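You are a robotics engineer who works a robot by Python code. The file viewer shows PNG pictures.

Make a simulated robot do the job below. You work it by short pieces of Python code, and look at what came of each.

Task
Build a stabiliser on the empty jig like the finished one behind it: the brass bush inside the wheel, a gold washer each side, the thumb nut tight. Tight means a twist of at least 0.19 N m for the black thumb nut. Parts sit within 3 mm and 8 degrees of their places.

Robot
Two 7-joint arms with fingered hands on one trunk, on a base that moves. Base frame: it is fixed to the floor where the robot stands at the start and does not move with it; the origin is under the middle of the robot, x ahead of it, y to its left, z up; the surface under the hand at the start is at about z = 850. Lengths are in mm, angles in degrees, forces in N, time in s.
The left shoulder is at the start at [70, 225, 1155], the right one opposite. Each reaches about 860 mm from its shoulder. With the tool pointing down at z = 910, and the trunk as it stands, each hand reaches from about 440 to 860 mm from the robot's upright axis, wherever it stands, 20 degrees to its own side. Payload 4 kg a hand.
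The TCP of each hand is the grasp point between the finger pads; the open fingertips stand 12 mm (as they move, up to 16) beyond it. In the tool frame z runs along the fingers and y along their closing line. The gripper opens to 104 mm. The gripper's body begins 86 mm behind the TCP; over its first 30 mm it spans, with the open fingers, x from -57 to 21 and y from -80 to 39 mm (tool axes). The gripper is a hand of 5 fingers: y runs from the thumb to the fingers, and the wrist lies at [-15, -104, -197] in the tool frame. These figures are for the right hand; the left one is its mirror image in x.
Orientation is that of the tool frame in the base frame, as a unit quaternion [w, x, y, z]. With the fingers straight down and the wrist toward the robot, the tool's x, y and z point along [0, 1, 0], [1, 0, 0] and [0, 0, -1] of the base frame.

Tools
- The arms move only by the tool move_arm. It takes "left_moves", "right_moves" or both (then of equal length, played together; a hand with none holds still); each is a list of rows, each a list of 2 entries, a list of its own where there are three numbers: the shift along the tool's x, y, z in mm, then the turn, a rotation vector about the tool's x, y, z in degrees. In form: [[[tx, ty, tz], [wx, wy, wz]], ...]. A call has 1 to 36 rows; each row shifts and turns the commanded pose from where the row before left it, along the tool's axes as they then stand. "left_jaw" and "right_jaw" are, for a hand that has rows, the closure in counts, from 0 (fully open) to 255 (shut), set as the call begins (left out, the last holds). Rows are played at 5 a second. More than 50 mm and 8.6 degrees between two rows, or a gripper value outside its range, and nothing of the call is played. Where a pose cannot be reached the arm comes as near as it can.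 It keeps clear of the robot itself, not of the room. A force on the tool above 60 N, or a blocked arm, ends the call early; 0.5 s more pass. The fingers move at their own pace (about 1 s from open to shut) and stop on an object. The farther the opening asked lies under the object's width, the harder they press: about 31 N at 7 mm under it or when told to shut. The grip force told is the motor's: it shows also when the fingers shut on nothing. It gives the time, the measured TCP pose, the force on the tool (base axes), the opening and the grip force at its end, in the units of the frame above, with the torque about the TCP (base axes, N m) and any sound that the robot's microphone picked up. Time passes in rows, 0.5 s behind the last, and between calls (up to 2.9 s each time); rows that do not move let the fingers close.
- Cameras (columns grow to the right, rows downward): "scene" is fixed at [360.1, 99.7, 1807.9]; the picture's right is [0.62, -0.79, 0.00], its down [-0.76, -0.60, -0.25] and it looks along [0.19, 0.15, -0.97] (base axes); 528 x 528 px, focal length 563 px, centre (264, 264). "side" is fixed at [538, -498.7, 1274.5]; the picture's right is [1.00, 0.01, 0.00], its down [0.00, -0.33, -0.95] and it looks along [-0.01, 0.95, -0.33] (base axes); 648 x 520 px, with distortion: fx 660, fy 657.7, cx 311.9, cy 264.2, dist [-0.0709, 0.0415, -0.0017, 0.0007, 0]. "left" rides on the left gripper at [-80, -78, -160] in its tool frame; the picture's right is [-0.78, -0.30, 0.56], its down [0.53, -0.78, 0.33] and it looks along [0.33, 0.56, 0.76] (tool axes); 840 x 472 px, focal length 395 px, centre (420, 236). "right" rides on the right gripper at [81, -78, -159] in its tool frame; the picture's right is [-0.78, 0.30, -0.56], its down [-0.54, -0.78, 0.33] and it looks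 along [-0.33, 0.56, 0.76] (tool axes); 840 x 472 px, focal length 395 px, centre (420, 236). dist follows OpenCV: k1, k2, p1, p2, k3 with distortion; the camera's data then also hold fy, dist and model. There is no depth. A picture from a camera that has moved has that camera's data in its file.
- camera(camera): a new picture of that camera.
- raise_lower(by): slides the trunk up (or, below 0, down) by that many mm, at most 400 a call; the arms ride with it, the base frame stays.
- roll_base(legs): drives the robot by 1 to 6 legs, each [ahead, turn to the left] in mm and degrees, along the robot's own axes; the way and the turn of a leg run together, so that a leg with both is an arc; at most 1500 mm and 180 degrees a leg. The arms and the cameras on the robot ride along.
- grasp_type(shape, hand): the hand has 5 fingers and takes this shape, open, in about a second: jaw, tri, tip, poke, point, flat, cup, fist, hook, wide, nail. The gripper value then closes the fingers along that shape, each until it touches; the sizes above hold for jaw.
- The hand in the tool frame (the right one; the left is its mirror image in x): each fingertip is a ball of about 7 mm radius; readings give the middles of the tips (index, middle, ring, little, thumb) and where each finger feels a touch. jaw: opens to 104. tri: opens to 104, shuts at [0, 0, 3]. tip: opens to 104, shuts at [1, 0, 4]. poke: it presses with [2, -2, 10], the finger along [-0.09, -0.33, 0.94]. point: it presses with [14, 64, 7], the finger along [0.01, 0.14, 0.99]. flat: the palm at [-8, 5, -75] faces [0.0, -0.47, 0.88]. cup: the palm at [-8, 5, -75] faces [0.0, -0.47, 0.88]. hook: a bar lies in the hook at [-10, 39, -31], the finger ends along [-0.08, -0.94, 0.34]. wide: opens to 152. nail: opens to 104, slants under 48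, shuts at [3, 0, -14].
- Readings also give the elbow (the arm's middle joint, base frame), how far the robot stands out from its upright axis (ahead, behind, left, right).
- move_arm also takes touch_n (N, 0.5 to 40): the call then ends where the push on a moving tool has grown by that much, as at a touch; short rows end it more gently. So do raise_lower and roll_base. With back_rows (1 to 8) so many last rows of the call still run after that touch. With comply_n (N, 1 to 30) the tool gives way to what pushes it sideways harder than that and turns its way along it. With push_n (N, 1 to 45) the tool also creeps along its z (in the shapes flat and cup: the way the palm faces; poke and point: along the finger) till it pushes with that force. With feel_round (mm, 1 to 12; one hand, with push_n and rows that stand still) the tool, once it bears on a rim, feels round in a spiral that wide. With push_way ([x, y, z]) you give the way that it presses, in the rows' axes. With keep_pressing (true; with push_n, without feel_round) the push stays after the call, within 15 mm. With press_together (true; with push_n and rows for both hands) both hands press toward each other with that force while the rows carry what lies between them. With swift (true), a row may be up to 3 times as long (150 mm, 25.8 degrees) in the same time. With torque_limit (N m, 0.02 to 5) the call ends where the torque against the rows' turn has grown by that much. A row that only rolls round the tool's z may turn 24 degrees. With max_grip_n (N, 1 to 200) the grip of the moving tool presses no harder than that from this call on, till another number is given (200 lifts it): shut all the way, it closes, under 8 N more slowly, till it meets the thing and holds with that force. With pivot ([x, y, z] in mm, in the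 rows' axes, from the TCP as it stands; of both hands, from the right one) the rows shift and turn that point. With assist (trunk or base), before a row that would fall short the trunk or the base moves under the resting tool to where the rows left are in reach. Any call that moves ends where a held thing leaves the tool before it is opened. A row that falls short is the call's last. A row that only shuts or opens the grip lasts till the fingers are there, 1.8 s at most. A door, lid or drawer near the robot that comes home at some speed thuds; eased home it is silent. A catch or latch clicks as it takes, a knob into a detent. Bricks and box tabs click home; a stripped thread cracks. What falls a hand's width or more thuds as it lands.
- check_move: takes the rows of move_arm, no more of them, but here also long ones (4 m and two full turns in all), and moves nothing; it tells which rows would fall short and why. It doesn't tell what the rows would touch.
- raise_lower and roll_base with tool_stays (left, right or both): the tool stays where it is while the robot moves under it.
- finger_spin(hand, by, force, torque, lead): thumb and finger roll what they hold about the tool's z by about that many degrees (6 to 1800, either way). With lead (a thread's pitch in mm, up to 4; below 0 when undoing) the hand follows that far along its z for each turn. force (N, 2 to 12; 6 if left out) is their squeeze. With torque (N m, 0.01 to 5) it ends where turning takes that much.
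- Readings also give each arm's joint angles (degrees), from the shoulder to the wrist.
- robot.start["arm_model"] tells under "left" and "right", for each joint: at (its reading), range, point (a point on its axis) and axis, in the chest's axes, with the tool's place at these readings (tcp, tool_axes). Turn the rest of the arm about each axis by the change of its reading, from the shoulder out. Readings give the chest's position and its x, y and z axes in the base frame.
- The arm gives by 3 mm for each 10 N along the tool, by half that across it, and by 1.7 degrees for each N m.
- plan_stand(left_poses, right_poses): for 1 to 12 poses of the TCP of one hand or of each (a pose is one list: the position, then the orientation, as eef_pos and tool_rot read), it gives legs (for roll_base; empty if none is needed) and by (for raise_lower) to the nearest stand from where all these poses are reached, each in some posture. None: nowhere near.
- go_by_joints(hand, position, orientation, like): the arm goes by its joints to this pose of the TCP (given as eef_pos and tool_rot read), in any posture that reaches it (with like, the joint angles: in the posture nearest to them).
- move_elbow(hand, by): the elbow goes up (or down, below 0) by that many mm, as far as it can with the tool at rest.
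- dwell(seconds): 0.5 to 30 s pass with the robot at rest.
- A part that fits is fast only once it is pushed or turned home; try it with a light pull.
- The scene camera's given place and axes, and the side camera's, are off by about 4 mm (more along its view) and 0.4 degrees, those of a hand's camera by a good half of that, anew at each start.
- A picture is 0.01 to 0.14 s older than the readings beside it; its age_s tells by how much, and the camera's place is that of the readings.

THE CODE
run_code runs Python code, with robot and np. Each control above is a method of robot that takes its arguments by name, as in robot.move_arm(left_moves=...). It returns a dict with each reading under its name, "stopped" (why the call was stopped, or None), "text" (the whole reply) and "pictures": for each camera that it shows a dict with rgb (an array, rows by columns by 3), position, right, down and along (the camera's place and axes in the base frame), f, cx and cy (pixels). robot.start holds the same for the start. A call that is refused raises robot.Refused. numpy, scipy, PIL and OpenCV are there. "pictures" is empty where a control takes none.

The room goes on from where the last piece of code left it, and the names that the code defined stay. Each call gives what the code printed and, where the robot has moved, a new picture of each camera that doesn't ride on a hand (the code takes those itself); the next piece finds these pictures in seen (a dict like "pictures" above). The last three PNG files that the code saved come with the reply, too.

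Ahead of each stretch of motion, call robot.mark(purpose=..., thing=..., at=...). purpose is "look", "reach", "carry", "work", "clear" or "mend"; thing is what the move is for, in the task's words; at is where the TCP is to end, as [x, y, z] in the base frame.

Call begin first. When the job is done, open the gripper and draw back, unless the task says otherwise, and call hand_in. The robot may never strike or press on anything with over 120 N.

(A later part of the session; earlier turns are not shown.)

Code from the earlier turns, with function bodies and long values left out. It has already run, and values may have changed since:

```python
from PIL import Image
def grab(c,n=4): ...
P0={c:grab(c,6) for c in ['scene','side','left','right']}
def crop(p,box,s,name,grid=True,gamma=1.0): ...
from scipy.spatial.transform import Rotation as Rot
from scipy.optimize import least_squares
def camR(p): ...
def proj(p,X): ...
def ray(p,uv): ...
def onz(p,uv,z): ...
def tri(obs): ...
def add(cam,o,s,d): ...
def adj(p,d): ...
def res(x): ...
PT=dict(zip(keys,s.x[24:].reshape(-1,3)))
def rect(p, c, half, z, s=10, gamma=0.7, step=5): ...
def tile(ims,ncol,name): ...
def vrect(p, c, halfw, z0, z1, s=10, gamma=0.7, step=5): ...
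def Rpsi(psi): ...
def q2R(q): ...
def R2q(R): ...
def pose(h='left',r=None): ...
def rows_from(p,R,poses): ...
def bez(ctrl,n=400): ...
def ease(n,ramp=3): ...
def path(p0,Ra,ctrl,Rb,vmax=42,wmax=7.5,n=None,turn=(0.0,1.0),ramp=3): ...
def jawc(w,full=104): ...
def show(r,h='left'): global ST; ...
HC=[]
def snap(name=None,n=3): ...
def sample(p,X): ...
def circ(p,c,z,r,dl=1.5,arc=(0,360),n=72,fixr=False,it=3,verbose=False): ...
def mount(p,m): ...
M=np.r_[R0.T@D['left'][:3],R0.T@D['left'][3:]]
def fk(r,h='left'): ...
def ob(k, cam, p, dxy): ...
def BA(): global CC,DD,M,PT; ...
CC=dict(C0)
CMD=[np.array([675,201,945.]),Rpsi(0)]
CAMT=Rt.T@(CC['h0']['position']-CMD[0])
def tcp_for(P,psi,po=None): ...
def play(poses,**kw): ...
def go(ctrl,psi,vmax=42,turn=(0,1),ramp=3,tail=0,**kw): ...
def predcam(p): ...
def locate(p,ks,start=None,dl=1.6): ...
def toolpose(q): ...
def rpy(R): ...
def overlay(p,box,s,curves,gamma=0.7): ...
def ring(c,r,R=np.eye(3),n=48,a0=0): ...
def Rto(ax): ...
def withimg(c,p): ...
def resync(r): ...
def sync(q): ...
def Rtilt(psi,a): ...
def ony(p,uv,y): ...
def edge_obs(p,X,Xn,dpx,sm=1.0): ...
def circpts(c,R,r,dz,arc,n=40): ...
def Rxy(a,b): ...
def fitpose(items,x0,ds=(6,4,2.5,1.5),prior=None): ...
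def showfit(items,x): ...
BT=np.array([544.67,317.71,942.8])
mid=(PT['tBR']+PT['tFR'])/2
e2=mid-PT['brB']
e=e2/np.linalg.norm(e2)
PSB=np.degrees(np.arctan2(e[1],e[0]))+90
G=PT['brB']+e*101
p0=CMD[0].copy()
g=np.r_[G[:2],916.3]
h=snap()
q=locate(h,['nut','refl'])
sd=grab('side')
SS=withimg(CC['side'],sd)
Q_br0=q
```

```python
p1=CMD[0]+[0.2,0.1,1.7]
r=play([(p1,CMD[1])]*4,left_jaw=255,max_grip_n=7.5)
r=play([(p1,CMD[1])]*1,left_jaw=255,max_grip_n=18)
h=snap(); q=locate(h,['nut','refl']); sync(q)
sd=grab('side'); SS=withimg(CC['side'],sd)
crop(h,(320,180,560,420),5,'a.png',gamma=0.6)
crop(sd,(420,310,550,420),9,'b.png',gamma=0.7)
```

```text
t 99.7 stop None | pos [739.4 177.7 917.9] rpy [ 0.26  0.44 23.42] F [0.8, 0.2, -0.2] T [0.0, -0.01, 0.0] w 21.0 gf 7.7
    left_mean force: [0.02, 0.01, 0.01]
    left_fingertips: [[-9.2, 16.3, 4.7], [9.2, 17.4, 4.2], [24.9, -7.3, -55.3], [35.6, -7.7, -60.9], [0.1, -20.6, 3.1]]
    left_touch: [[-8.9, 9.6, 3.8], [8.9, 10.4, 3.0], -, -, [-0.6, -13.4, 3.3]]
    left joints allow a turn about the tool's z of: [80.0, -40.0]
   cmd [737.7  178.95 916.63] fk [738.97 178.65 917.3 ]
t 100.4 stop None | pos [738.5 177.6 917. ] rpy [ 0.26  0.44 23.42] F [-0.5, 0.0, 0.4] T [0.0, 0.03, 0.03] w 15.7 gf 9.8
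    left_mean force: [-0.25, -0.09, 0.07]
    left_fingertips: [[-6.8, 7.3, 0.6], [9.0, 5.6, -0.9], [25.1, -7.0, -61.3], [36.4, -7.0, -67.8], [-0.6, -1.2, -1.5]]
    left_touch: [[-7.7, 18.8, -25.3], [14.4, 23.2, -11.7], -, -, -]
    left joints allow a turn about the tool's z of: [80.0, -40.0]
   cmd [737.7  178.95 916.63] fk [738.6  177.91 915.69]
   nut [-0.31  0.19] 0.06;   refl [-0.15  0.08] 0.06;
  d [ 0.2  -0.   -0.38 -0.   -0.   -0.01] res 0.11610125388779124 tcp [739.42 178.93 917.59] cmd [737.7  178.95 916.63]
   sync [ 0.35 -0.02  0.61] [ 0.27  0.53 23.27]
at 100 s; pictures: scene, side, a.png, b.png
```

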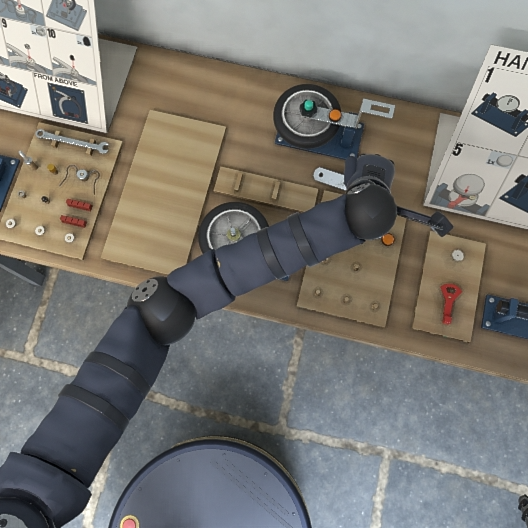

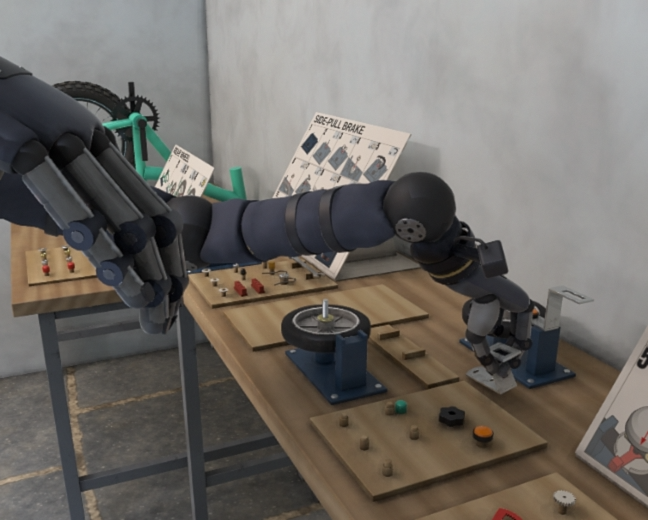

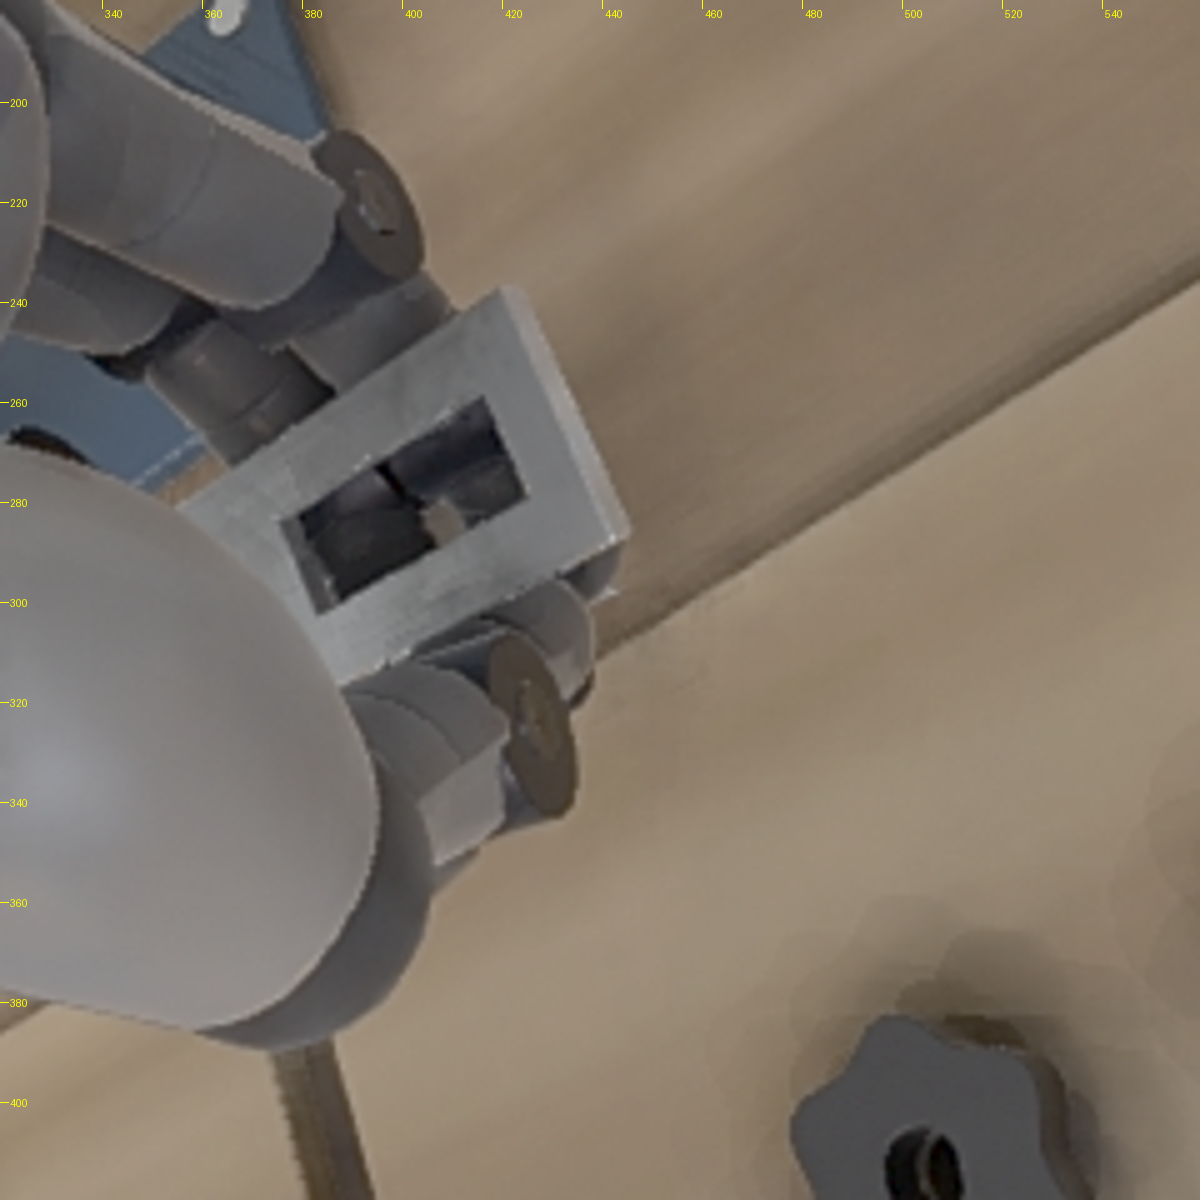

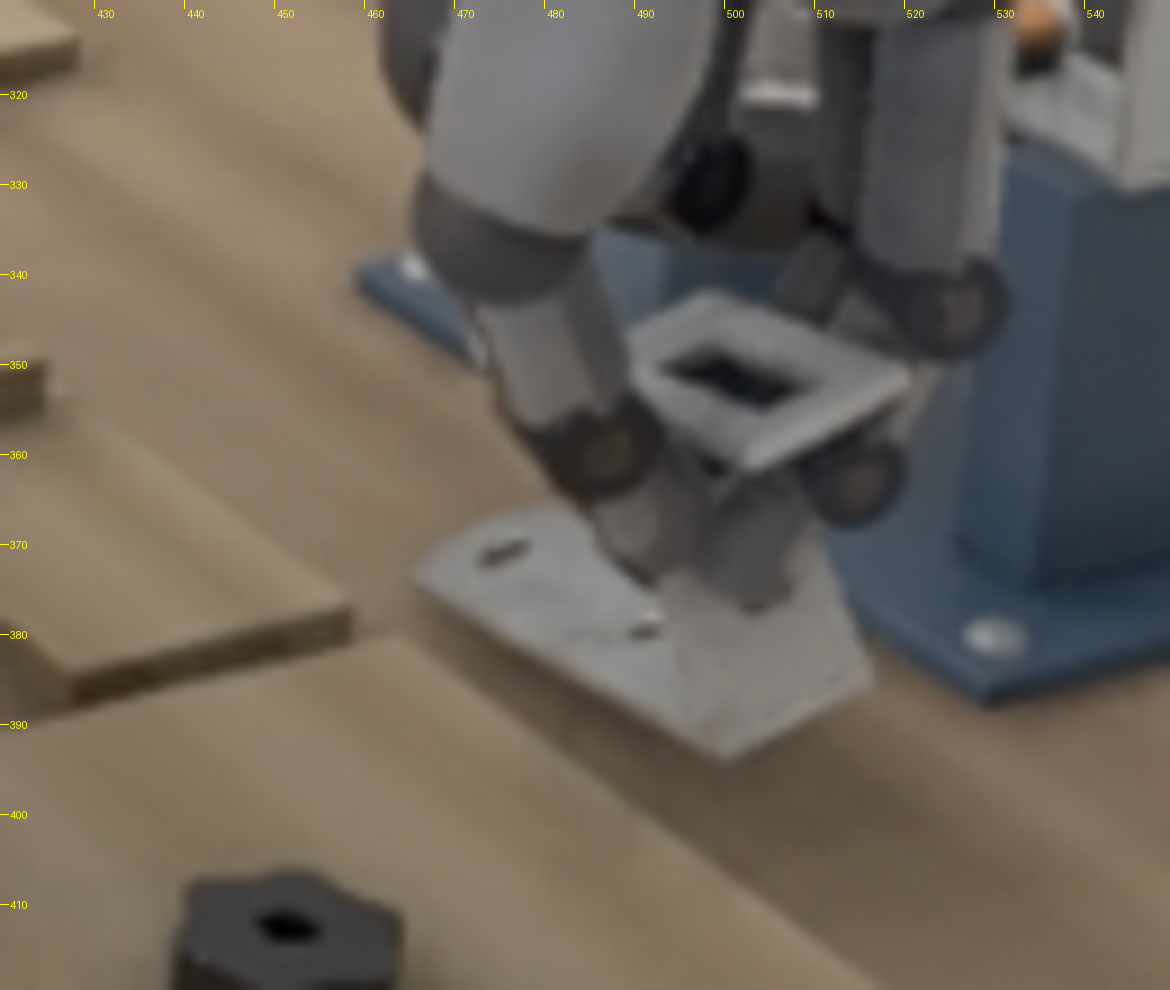

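```python
h=snap(); q=locate(h,['nut','refl']); sync(q)
sd=grab('side'); SS=withimg(CC['side'],sd); sc=grab('scene')
crop(h,(300,160,560,420),4,'a.png',gamma=0.6)
crop(sd,(420,310,550,420),9,'b.png',gamma=0.7)
crop(sc,(280,120,410,230),9,'c.png',gamma=0.7)
```

```text
nut [-0.31  0.18] 0.06;   refl [-0.14  0.07] 0.06;
  d [ 0.2   0.02 -0.41 -0.   -0.   -0.01] res 0.12302324227130157 tcp [739.41 178.95 917.56] cmd [738.05 178.93 917.24]
   sync [-0.    0.02 -0.03] [ 0.27  0.53 23.27]
at 100 s; pictures: a.png, b.png, c.png
```

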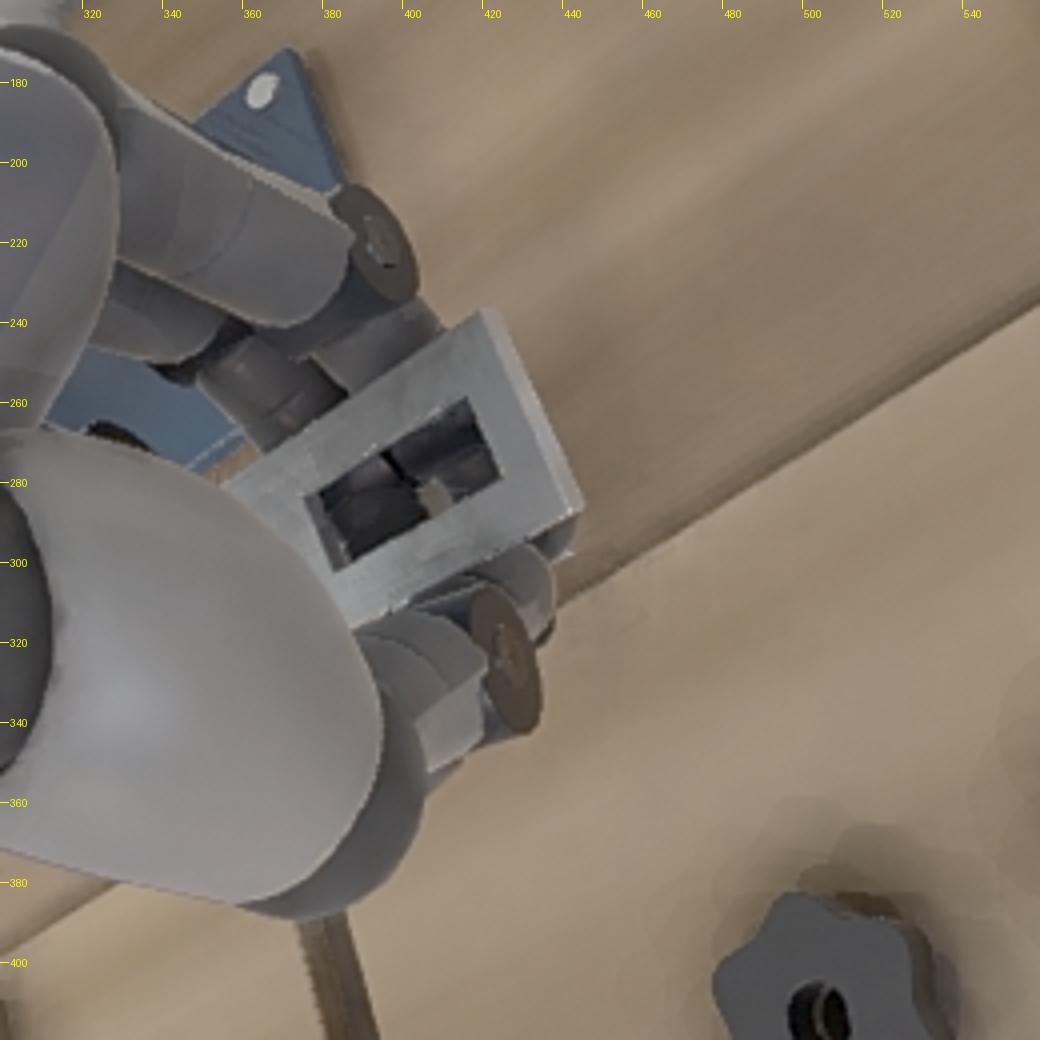

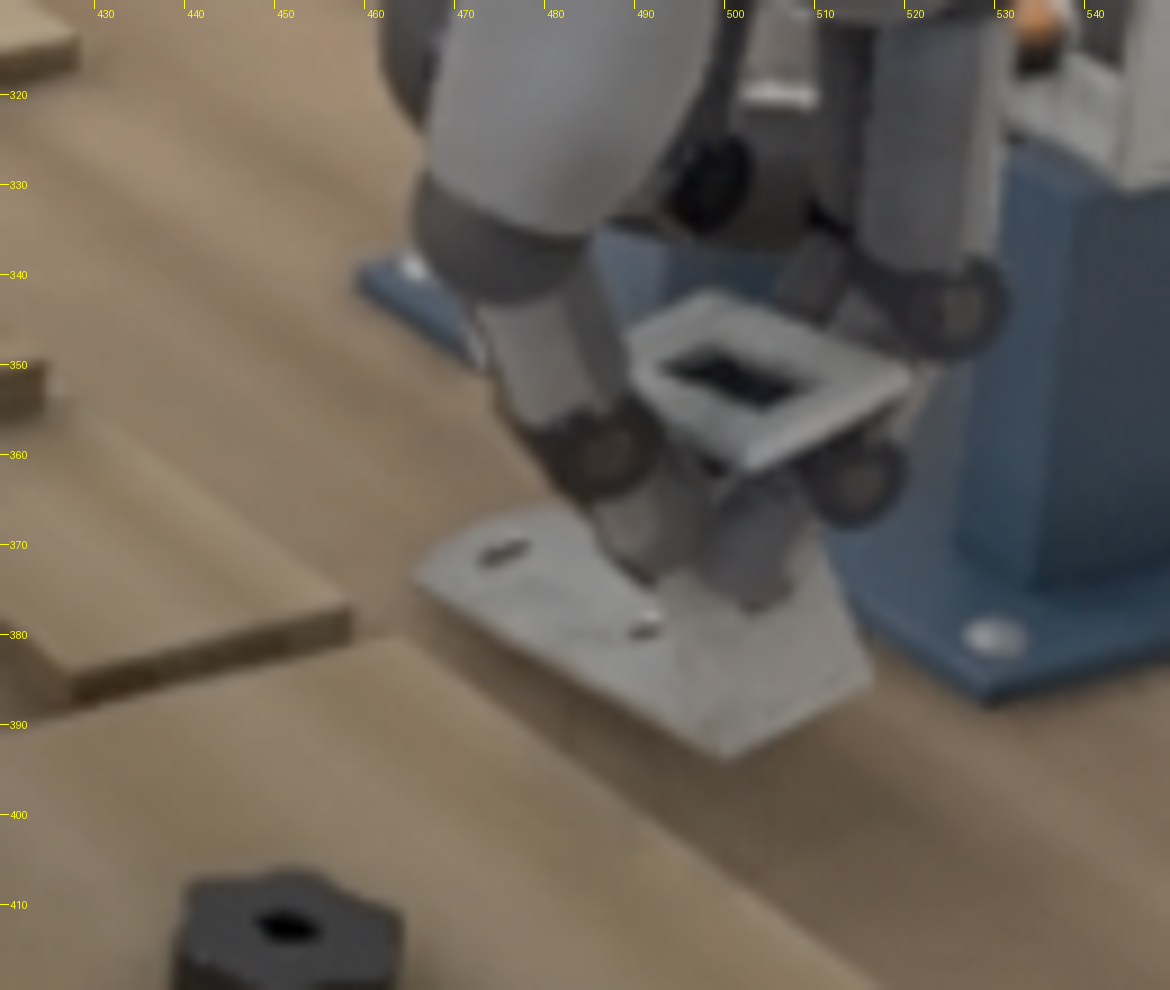

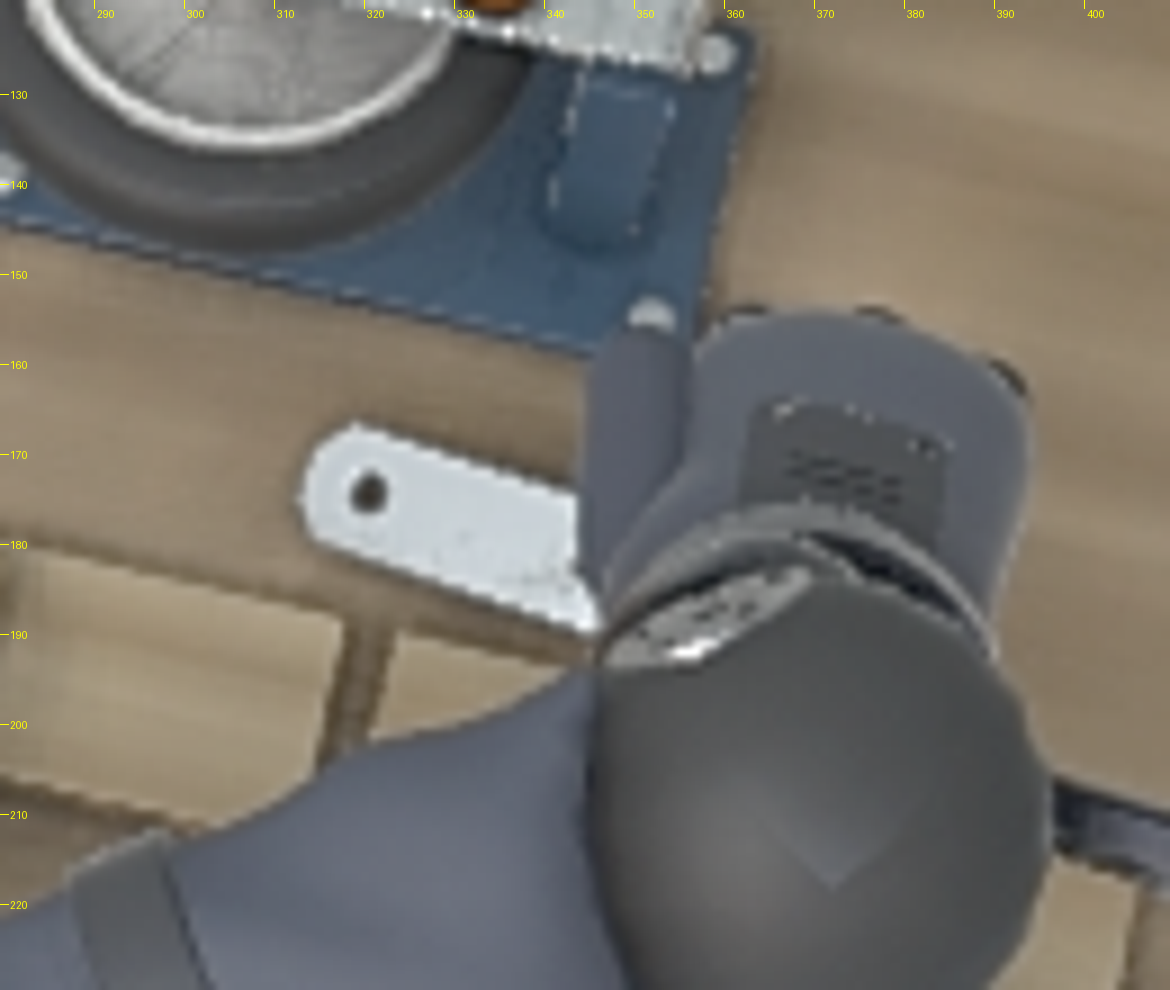

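```python
nb=np.array([-e[1],e[0],0]); RB0=np.array([e,nb,[0,0,1]]).T
BM={'B':(0,0,0),'S':(48,0,0),'tBL':(87.1,11.6,56),'tFL':(87.1,-11.6,56),'tBR':(139.7,11.6,56),'tFR':(139.7,-11.6,56),'lF':(90,-11.6,-3),'lB':(90,11.6,-3)}
for k,uv in dict(sBL=(490,597),sBR=(745,432),sFR=(787,532),sFL=(523,690)).items():
    X=RB0.T@(onz(Q_br0,np.array(uv)/5+(320,180),913.6)-PT['brB']); print(k,X); BM[k]=tuple(X)
def fitbr(obs,x0):
    f=lambda x: np.concatenate([(proj(p,x[:3]+Rot.from_rotvec(np.radians(x[3:])).as_matrix()@RB0@np.array(BM[k]))-uv)*w for p,k,uv,w in obs])
    s=least_squares(f,x0,loss='soft_l1'); R=Rot.from_rotvec(np.radians(s.x[3:])).as_matrix()@RB0
    print('hole',s.x[:3],'yaw,pitch,roll',Rot.from_matrix(R).as_euler('ZYX',degrees=True),'res',np.round(s.fun,1))
    return s.x[:3],R
def ol(p,o,s,d,w=1): return [(p,k,np.array(o)+np.array(v)/s,w) for k,v in d.items()]
obs=ol(q,(320,180),5,dict(tBR=(503,286),tFR=(612,533),sBL=(279,520),sBR=(484,395),sFR=(528,496),sFL=(318,614)))
obs+=ol(SS,(420,310),9,dict(B=(504,553),S=(645,632),tBR=(910,375),tFR=(748,458),tBL=(712,291),lF=(727,760),lB=(874,680)))
obs+=ol(CC['scene'],(280,120),9,dict(B=(369,493)))
bp,bR=fitbr(obs,np.r_[PT['brB'],0,0,0])
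tp,tR=toolpose(q)
for k,v in list(BM.items())+[('nose',(-12,0,-3)),('noseF',(-5,-11.6,-3)),('com',(69,0,19))]: X=bp+bR@np.array(v); print(k,X,'tool',tR.T@(X-tp))
```

```text
sBL [101.39   4.75  55.86]
sBR [132.83   5.05  55.86]
sFR [132.51  -5.94  55.86]
sFL [101.44  -5.7   55.86]
hole [746.32 280.94 854.99] yaw,pitch,roll [-78.2  -14.6   20.99] res [ 0.  -0.1  0.1 -0.4 -0.4 -0.2 -0.2 -1.9  0.5  1.  -0.   0.7 -0.  -0.1  0.6 -0.2 -0.5 -0.2 -0.3 -0.3 -0.2  0.3 -0.2  0.5 -0.1  0.8 -0.4 -0.5]
B [746.32 280.94 854.99] tool [90.13 48.46 62.21]
S [755.82 235.47 867.09] tool [44.67 39.11 49.97]
tBL [751.61 210.48 931.57] tool [ 23.67  24.78 -14.48]
tFL [730.84 203.99 923.53] tool [25.89  3.22 -6.22]
tBR [762.03 160.65 944.83] tool [-26.15  14.54 -27.88]
tFR [741.25 154.17 936.79] tool [-23.94  -7.02 -19.63]
lF [754.94 191.97 870.95] tool [ 5.07 21.09 46.09]
lB [775.71 198.45 878.99] tool [ 2.86 42.66 37.84]
sBL [748.37 195.   932.67] tool [ 10.75  15.68 -15.55]
sBR [754.86 165.31 940.7 ] tool [-19.06   9.84 -23.67]
sFR [744.95 162.54 936.81] tool [-17.71  -0.32 -19.68]
sFL [739.02 192.03 929.06] tool [ 11.69   5.95 -11.84]
nose [745.14 291.83 849.25] tool [100.58  51.73  67.96]
noseF [736.14 281.96 847.  ] tool [95.06 39.58 70.31]
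com [752.4  218.56 889.55] tool [30.6  29.09 27.54]
at 100 s; pictures: none, as the robot has not moved
```

```python
robot.mark(purpose='mend',thing='bracket',at=[755,187,900])
r=play([(CMD[0],CMD[1])]*2,max_grip_n=8)
h=snap(); q=locate(h,['nut','refl']); sync(q)
sd=grab('side'); SS=withimg(CC['side'],sd); sc=grab('scene')
crop(h,(320,180,560,420),5,'a.png',gamma=0.6)
crop(sd,(420,310,550,420),9,'b.png',gamma=0.7)
crop(sc,(280,120,410,230),9,'c.png',gamma=0.7)
```

```text
t 101.3 stop None | pos [738.6 177.5 917.4] rpy [ 0.26  0.44 23.42] F [0.1, 0.1, -0.5] T [-0.03, 0.02, 0.02] w 7.9 gf 3.5
    left_mean force: [-0.26, -0.04, 0.34]
    left_fingertips: [[-7.2, 9.5, 3.8], [8.6, 9.4, 2.8], [25.9, -5.1, -63.9], [37.4, -5.5, -68.8], [-0.6, -8.1, 0.7]]
    left_touch: [[-8.2, 14.6, -21.1], -, -, -, [-1.9, -6.4, -13.0]]
    left joints allow a turn about the tool's z of: [80.0, -40.0]
   cmd [738.05 178.95 917.21] fk [738.97 177.43 917.28]
   nut [-0.3   0.19] 0.09;   refl [-0.13  0.04] 0.09;
  d [ 0.19  0.06 -0.5  -0.   -0.   -0.01] res 0.12294383686622723 tcp [739.41 178.89 917.77] cmd [738.05 178.95 917.21]
   sync [ 0.12 -0.06  0.23] [ 0.26  0.51 23.24]
at 101 s; pictures: scene, side, a.png, b.png, c.png
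```

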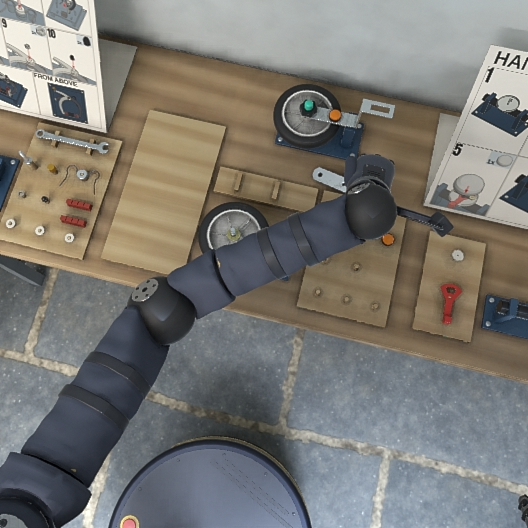

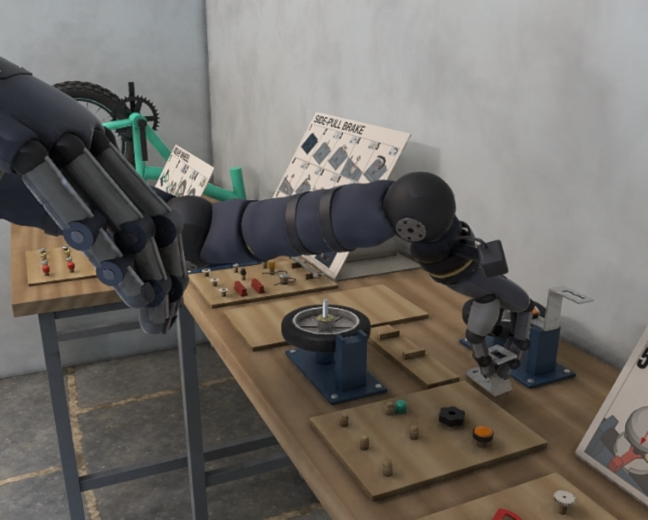

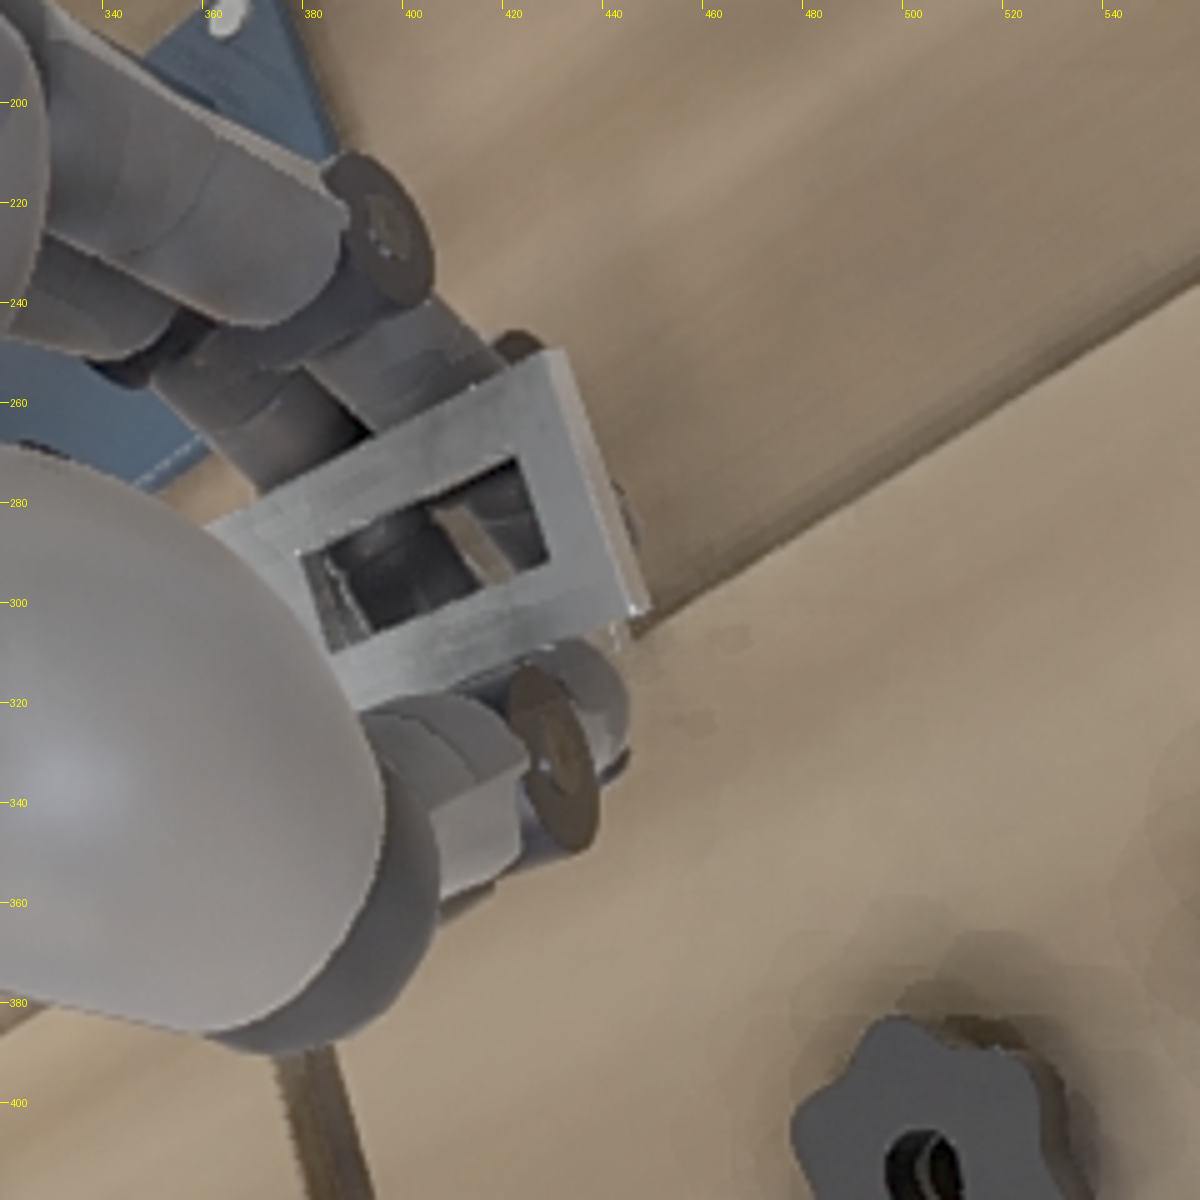

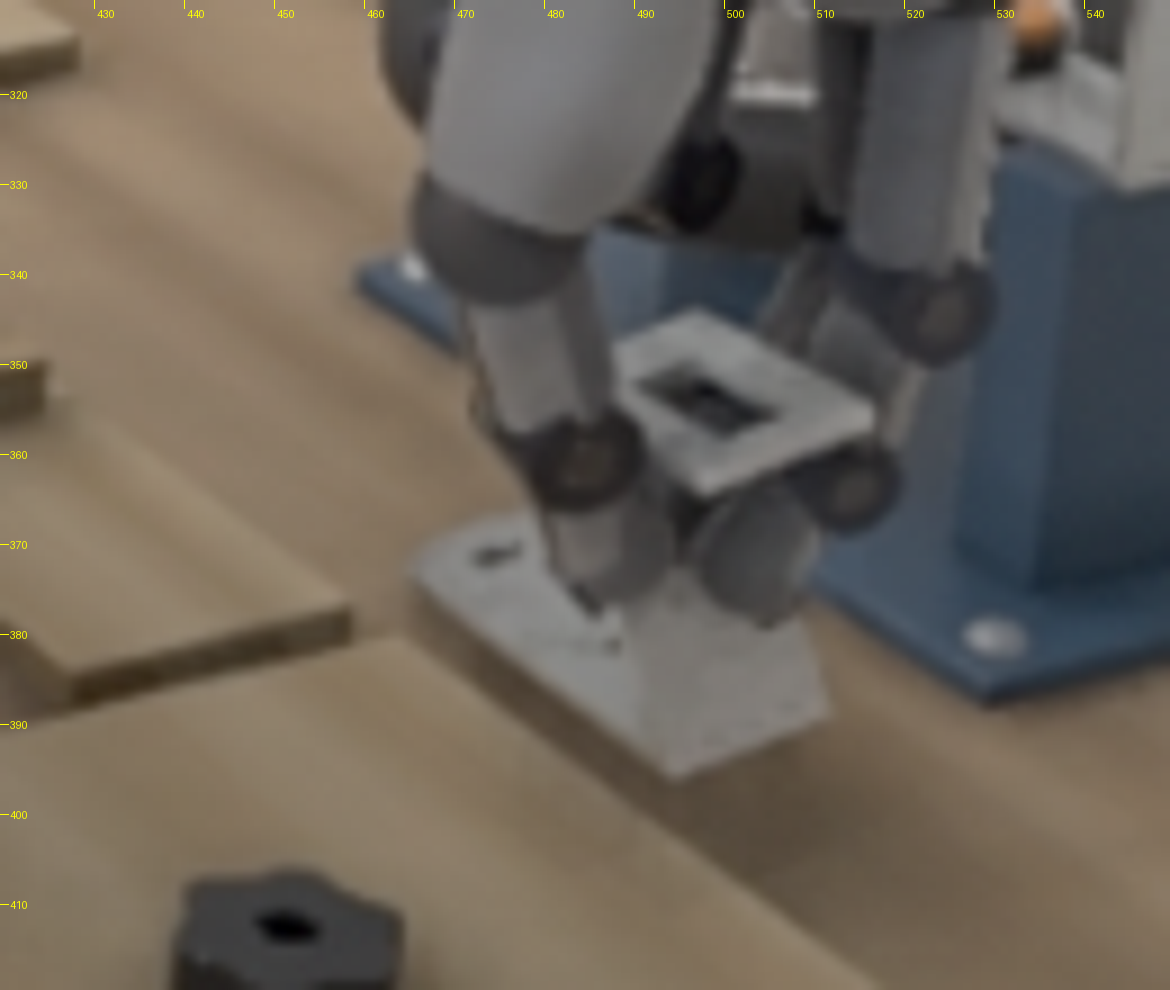

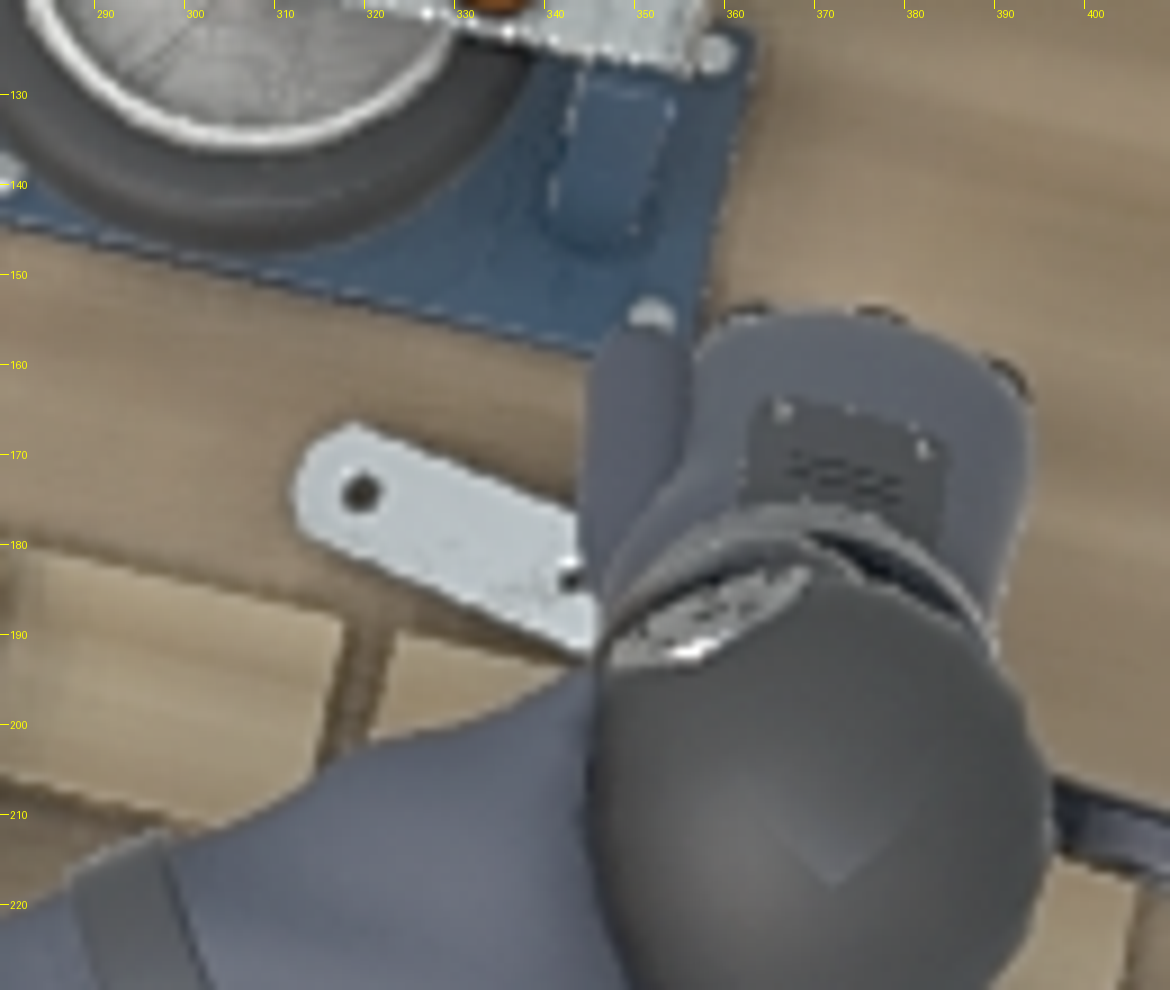

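```python
obs=ol(q,(320,180),5,dict(tBR=(545,350),tFR=(630,612),sBL=(299,553),sBR=(516,457),sFR=(550,560),sFL=(331,653)))
obs+=ol(SS,(420,310),9,dict(B=(497,553),tBR=(873,410),tFR=(706,484),tBL=(699,311),lF=(677,779),lB=(832,713)))
obs+=ol(CC['scene'],(280,120),9,dict(B=(361,493),S=(572,580)))
bp,bR=fitbr(obs,np.r_[bp,0,0,0])
tp,tR=toolpose(q)
for k,v in list(BM.items())+[('nose',(-12,0,-3)),('noseF',(-5,-11.6,-3)),('com',(69,0,19)),('up15',(90,0,38))]: X=bp+bR@np.array(v); print(k,X,'tool',tR.T@(X-tp))
# the jig's rest, from the picture taken while the wheel hung over the bolt
qj=locate([p for p in HC if abs(p['tcp'][2]-970.5)<0.6][0],['jD','brS','brB','nut','w2'])
EJ=PT['jC']-PT['jA']+PT['jD']-PT['jB']; EJ[2]=0; EJ/=np.linalg.norm(EJ); NJ=np.array([-EJ[1],EJ[0],0]); print('jig heading',np.degrees(np.arctan2(EJ[1],EJ[0])))
S0=withimg(CC['side'],P0['side'])
for nm,a,b in (('ear back left',(622,350),(500,68)),('ear back right',(676,284),(552,93)),('ear front right',(820,365),(397,125)),('ear front left',(762,441),(367,96))):
    X=tri([(qj,np.array(a)/3+(300,100)),(S0,np.array(b)/6+(275,320))]); d=X-BT; print(nm,X,d@EJ,d@NJ)
```

```text
hole [745.96 281.96 854.23] yaw,pitch,roll [-81.86 -12.89  18.02] res [ 0.1 -0.   0.3 -1.2 -0.2  0.1 -0.1 -2.1  0.4  1.2 -0.4  0.6  0.3  0.1 -0.6 -0.1 -0.9 -0.8 -0.2  0.3 -0.2  0.4  0.   0.7 -0.1 -0.5 -0.2 -0.4]
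B [745.96 281.96 854.23] tool [91.34 48.4  63.22]
S [752.58 235.64 864.94] tool [46.22 36.11 52.41]
tBL [749.96 209.57 929.07] tool [ 23.6   22.85 -11.72]
tFL [728.34 204.87 922.08] tool [27.77  1.19 -4.51]
tBR [757.22 158.82 940.81] tool [-25.85   9.38 -23.57]
tFR [735.6  154.11 933.82] tool [-21.68 -12.27 -16.36]
lF [748.58 192.26 868.03] tool [ 7.95 15.28 49.32]
lB [770.19 196.96 875.03] tool [ 3.78 36.94 42.11]
sBL [745.6  194.37 930.06] tool [ 11.35  12.83 -12.68]
sBR [750.22 164.1  937.17] tool [-18.26   5.07 -19.85]
sFR [739.93 162.17 933.78] tool [-15.98  -5.11 -16.36]
sFL [735.87 192.2  926.92] tool [13.18  3.06 -9.44]
nose [745.31 293.04 848.77] tool [101.75  52.22  68.69]
noseF [735.47 283.93 846.83] tool [97.26 39.6  70.72]
com [749.09 218.53 887.24] tool [31.98 25.96 30.13]
up15 [745.6  201.43 909.54] tool [17.74 15.8   7.85]
   jD [-0.81  0.25] 0.08;   brS [-1.14  0.62] 0.16;   brB [-1.38  0.25] 0.15;   nut [-1.16  0.77] 0.09;   w2 [-0.8   0.59] 0.16;
  d [ 0.5  -0.22  0.55  0.01 -0.03 -0.06] res 0.18589483756406366 tcp [508.   344.06 972.53] cmd [738.16 178.89 917.45]
jig heading -65.40743123437508
ear back left [588.33 260.6  923.73] 70.09781021156286 15.929924577836854
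ear back right [596.68 245.54 923.89] 87.26820087357862 17.256519103349746
ear front right [564.94 231.56 923.6 ] 86.76976195452733 -17.42209276947191
ear front left [558.78 247.26 922.46] 69.93566485834032 -16.488098165241322
at 101 s; pictures: none, as the robot has not moved
```

```python
def Rbr(yaw): return Rot.from_euler('z',yaw,degrees=True).as_matrix()
def hand_for(bp,bR,hole,R): 
    dR=R@bR.T; return np.array(hole)+dR@(CMD[0]-bp), dR@CMD[1]
for hole in ([697,272,872],[680,280,872],[660,285,880],[545,318,955],[545,318,920.5]):
    hp_,hR_=hand_for(bp,bR,hole,Rbr(-65.4))
    print(hp_,rpy(hR_),'wrist',hp_+hR_@np.array([15,-104,-197]),'cam',hp_+hR_@CAMT)
    print('  ',robot.check_move(left_moves=rows_from(CMD[0],CMD[1],[(hp_,hR_)]))['text'][:400])
```

```text
[735.53 165.92 916.09] [17.16 14.03 39.96] wrist [ 722.11   97.55 1128.21] cam [ 780.21   38.47 1058.68]
   left hand would fall short: row 1 (row 1: the arm is stretched; short by 4.0 mm and 7.0 degrees; no clear posture reaches the last pose from here; it does with the base 100.0 mm ahead and 0.0 to the left; it does with the tool turned by [17.0, -23.0, -9.0] degrees about the base axes; with assist the robot looks for a place from which the rows are in reach)
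left fingertips at the last pose, as now
[718.53 173.92 916.09] [17.16 14.03 39.96] wrist [ 705.11  105.55 1128.21] cam [ 763.21   46.47 1058.68]
   every row is in reach
left fingertips at the last pose, as now bent (base frame): [[729.0, 173.0, 907.0], [720.0, 186.0, 913.0], [725.0, 185.0, 983.0], [720.0, 193.0, 992.0], [713.0, 168.0, 916.0]]
[698.53 178.92 924.09] [17.16 14.03 39.96] wrist [ 685.11  110.55 1136.21] cam [ 743.21   51.47 1066.68]
   every row is in reach
left fingertips at the last pose, as now bent (base frame): [[709.0, 178.0, 916.0], [700.0, 191.0, 921.0], [705.0, 190.0, 991.0], [700.0, 198.0, 1000.0], [693.0, 173.0, 925.0]]
[583.53 211.92 999.09] [17.16 14.03 39.96] wrist [ 570.11  143.55 1211.21] cam [ 628.21   84.47 1141.68]
   every row is in reach
left fingertips at the last pose, as now bent (base frame): [[594.0, 211.0, 991.0], [585.0, 224.0, 997.0], [591.0, 223.0, 1067.0], [585.0, 231.0, 1076.0], [579.0, 206.0, 1000.0]]
[583.53 211.92 964.59] [17.16 14.03 39.96] wrist [ 570.11  143.55 1176.71] cam [ 628.21   84.47 1107.18]
   every row is in reach
left fingertips at the last pose, as now bent (base frame): [[594.0, 211.0, 957.0], [585.0, 224.0, 963.0], [591.0, 223.0, 1033.0], [585.0, 231.0, 1041.0], [579.0, 206.0, 966.0]]
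at 101 s; pictures: scene, side
```

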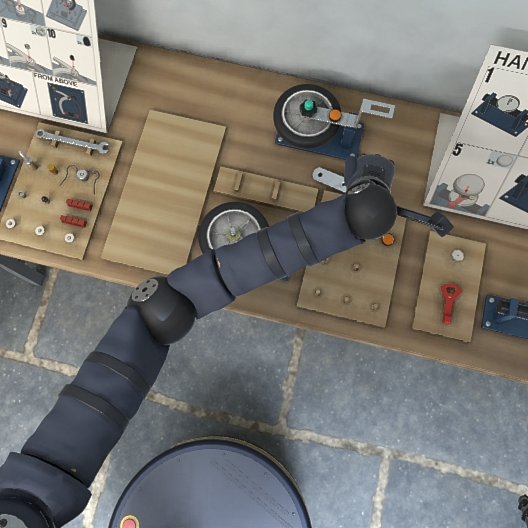

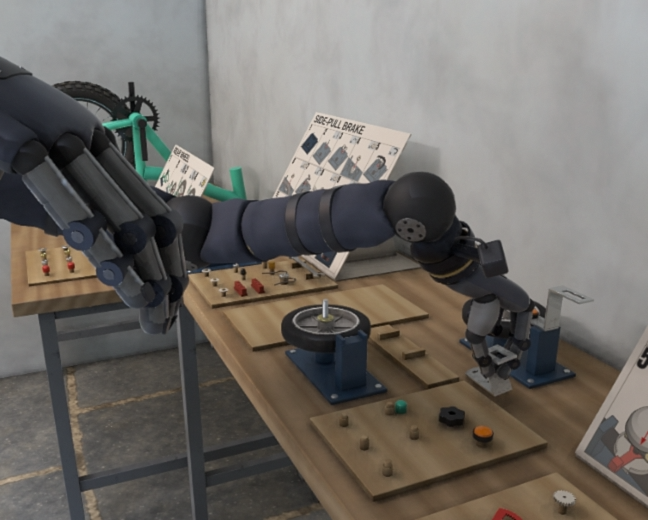

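```python
hp_,hR_=hand_for(bp,bR,[680,280,873],Rbr(-65.4))
BRT=(CMD[1].T@(bp-CMD[0]),CMD[1].T@bR)
p0=CMD[0].copy()
ps=path(p0,CMD[1],[p0+[0,0,10],p0+[-6,-2,12],hp_],hR_,vmax=4,wmax=3.2,turn=(0.15,1))
print(len(ps),[np.round(p+R@(BRT[0]+BRT[1]@np.array([-5,-11.6,-3])),0).tolist() for p,R in ps])
r=play(ps)
h=snap(); q=mount(h,M)
sd=grab('side'); SS=withimg(CC['side'],sd); sc=grab('scene')
crop(h,(320,180,560,420),5,'a.png',gamma=0.6)
crop(sd,(390,310,530,420),9,'b.png',gamma=0.7)
crop(sc,(270,150,400,260),9,'c.png',gamma=0.7)
```

```text
13 [[735.0, 284.0, 847.0], [735.0, 284.0, 849.0], [735.0, 284.0, 851.0], [727.0, 284.0, 856.0], [719.0, 284.0, 859.0], [711.0, 284.0, 861.0], [702.0, 284.0, 863.0], [694.0, 283.0, 864.0], [686.0, 282.0, 866.0], [679.0, 281.0, 867.0], [673.0, 281.0, 869.0], [669.0, 280.0, 870.0], [667.0, 280.0, 870.0]]
t 104.5 stop None | pos [716.8 174.3 917.1] rpy [16.57 13.44 39.04] F [0.2, 0.8, -0.6] T [0.01, 0.0, -0.01] w 3.2 gf 8.1
    left_fingertips: [[-8.5, 4.8, 3.4], [8.8, 5.1, 1.8], [25.3, -5.0, -65.7], [37.1, -5.9, -69.9], [-1.2, -3.4, 1.3]]
    left_touch: [-, [12.6, 23.5, -20.6], -, -, -]
    left joints allow a turn about the tool's z of: [60.0, 0.0]
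   cmd [718.53 173.92 917.09] fk [717.25 174.7  916.48]
at 105 s; pictures: scene, side, a.png, b.png, c.png
```

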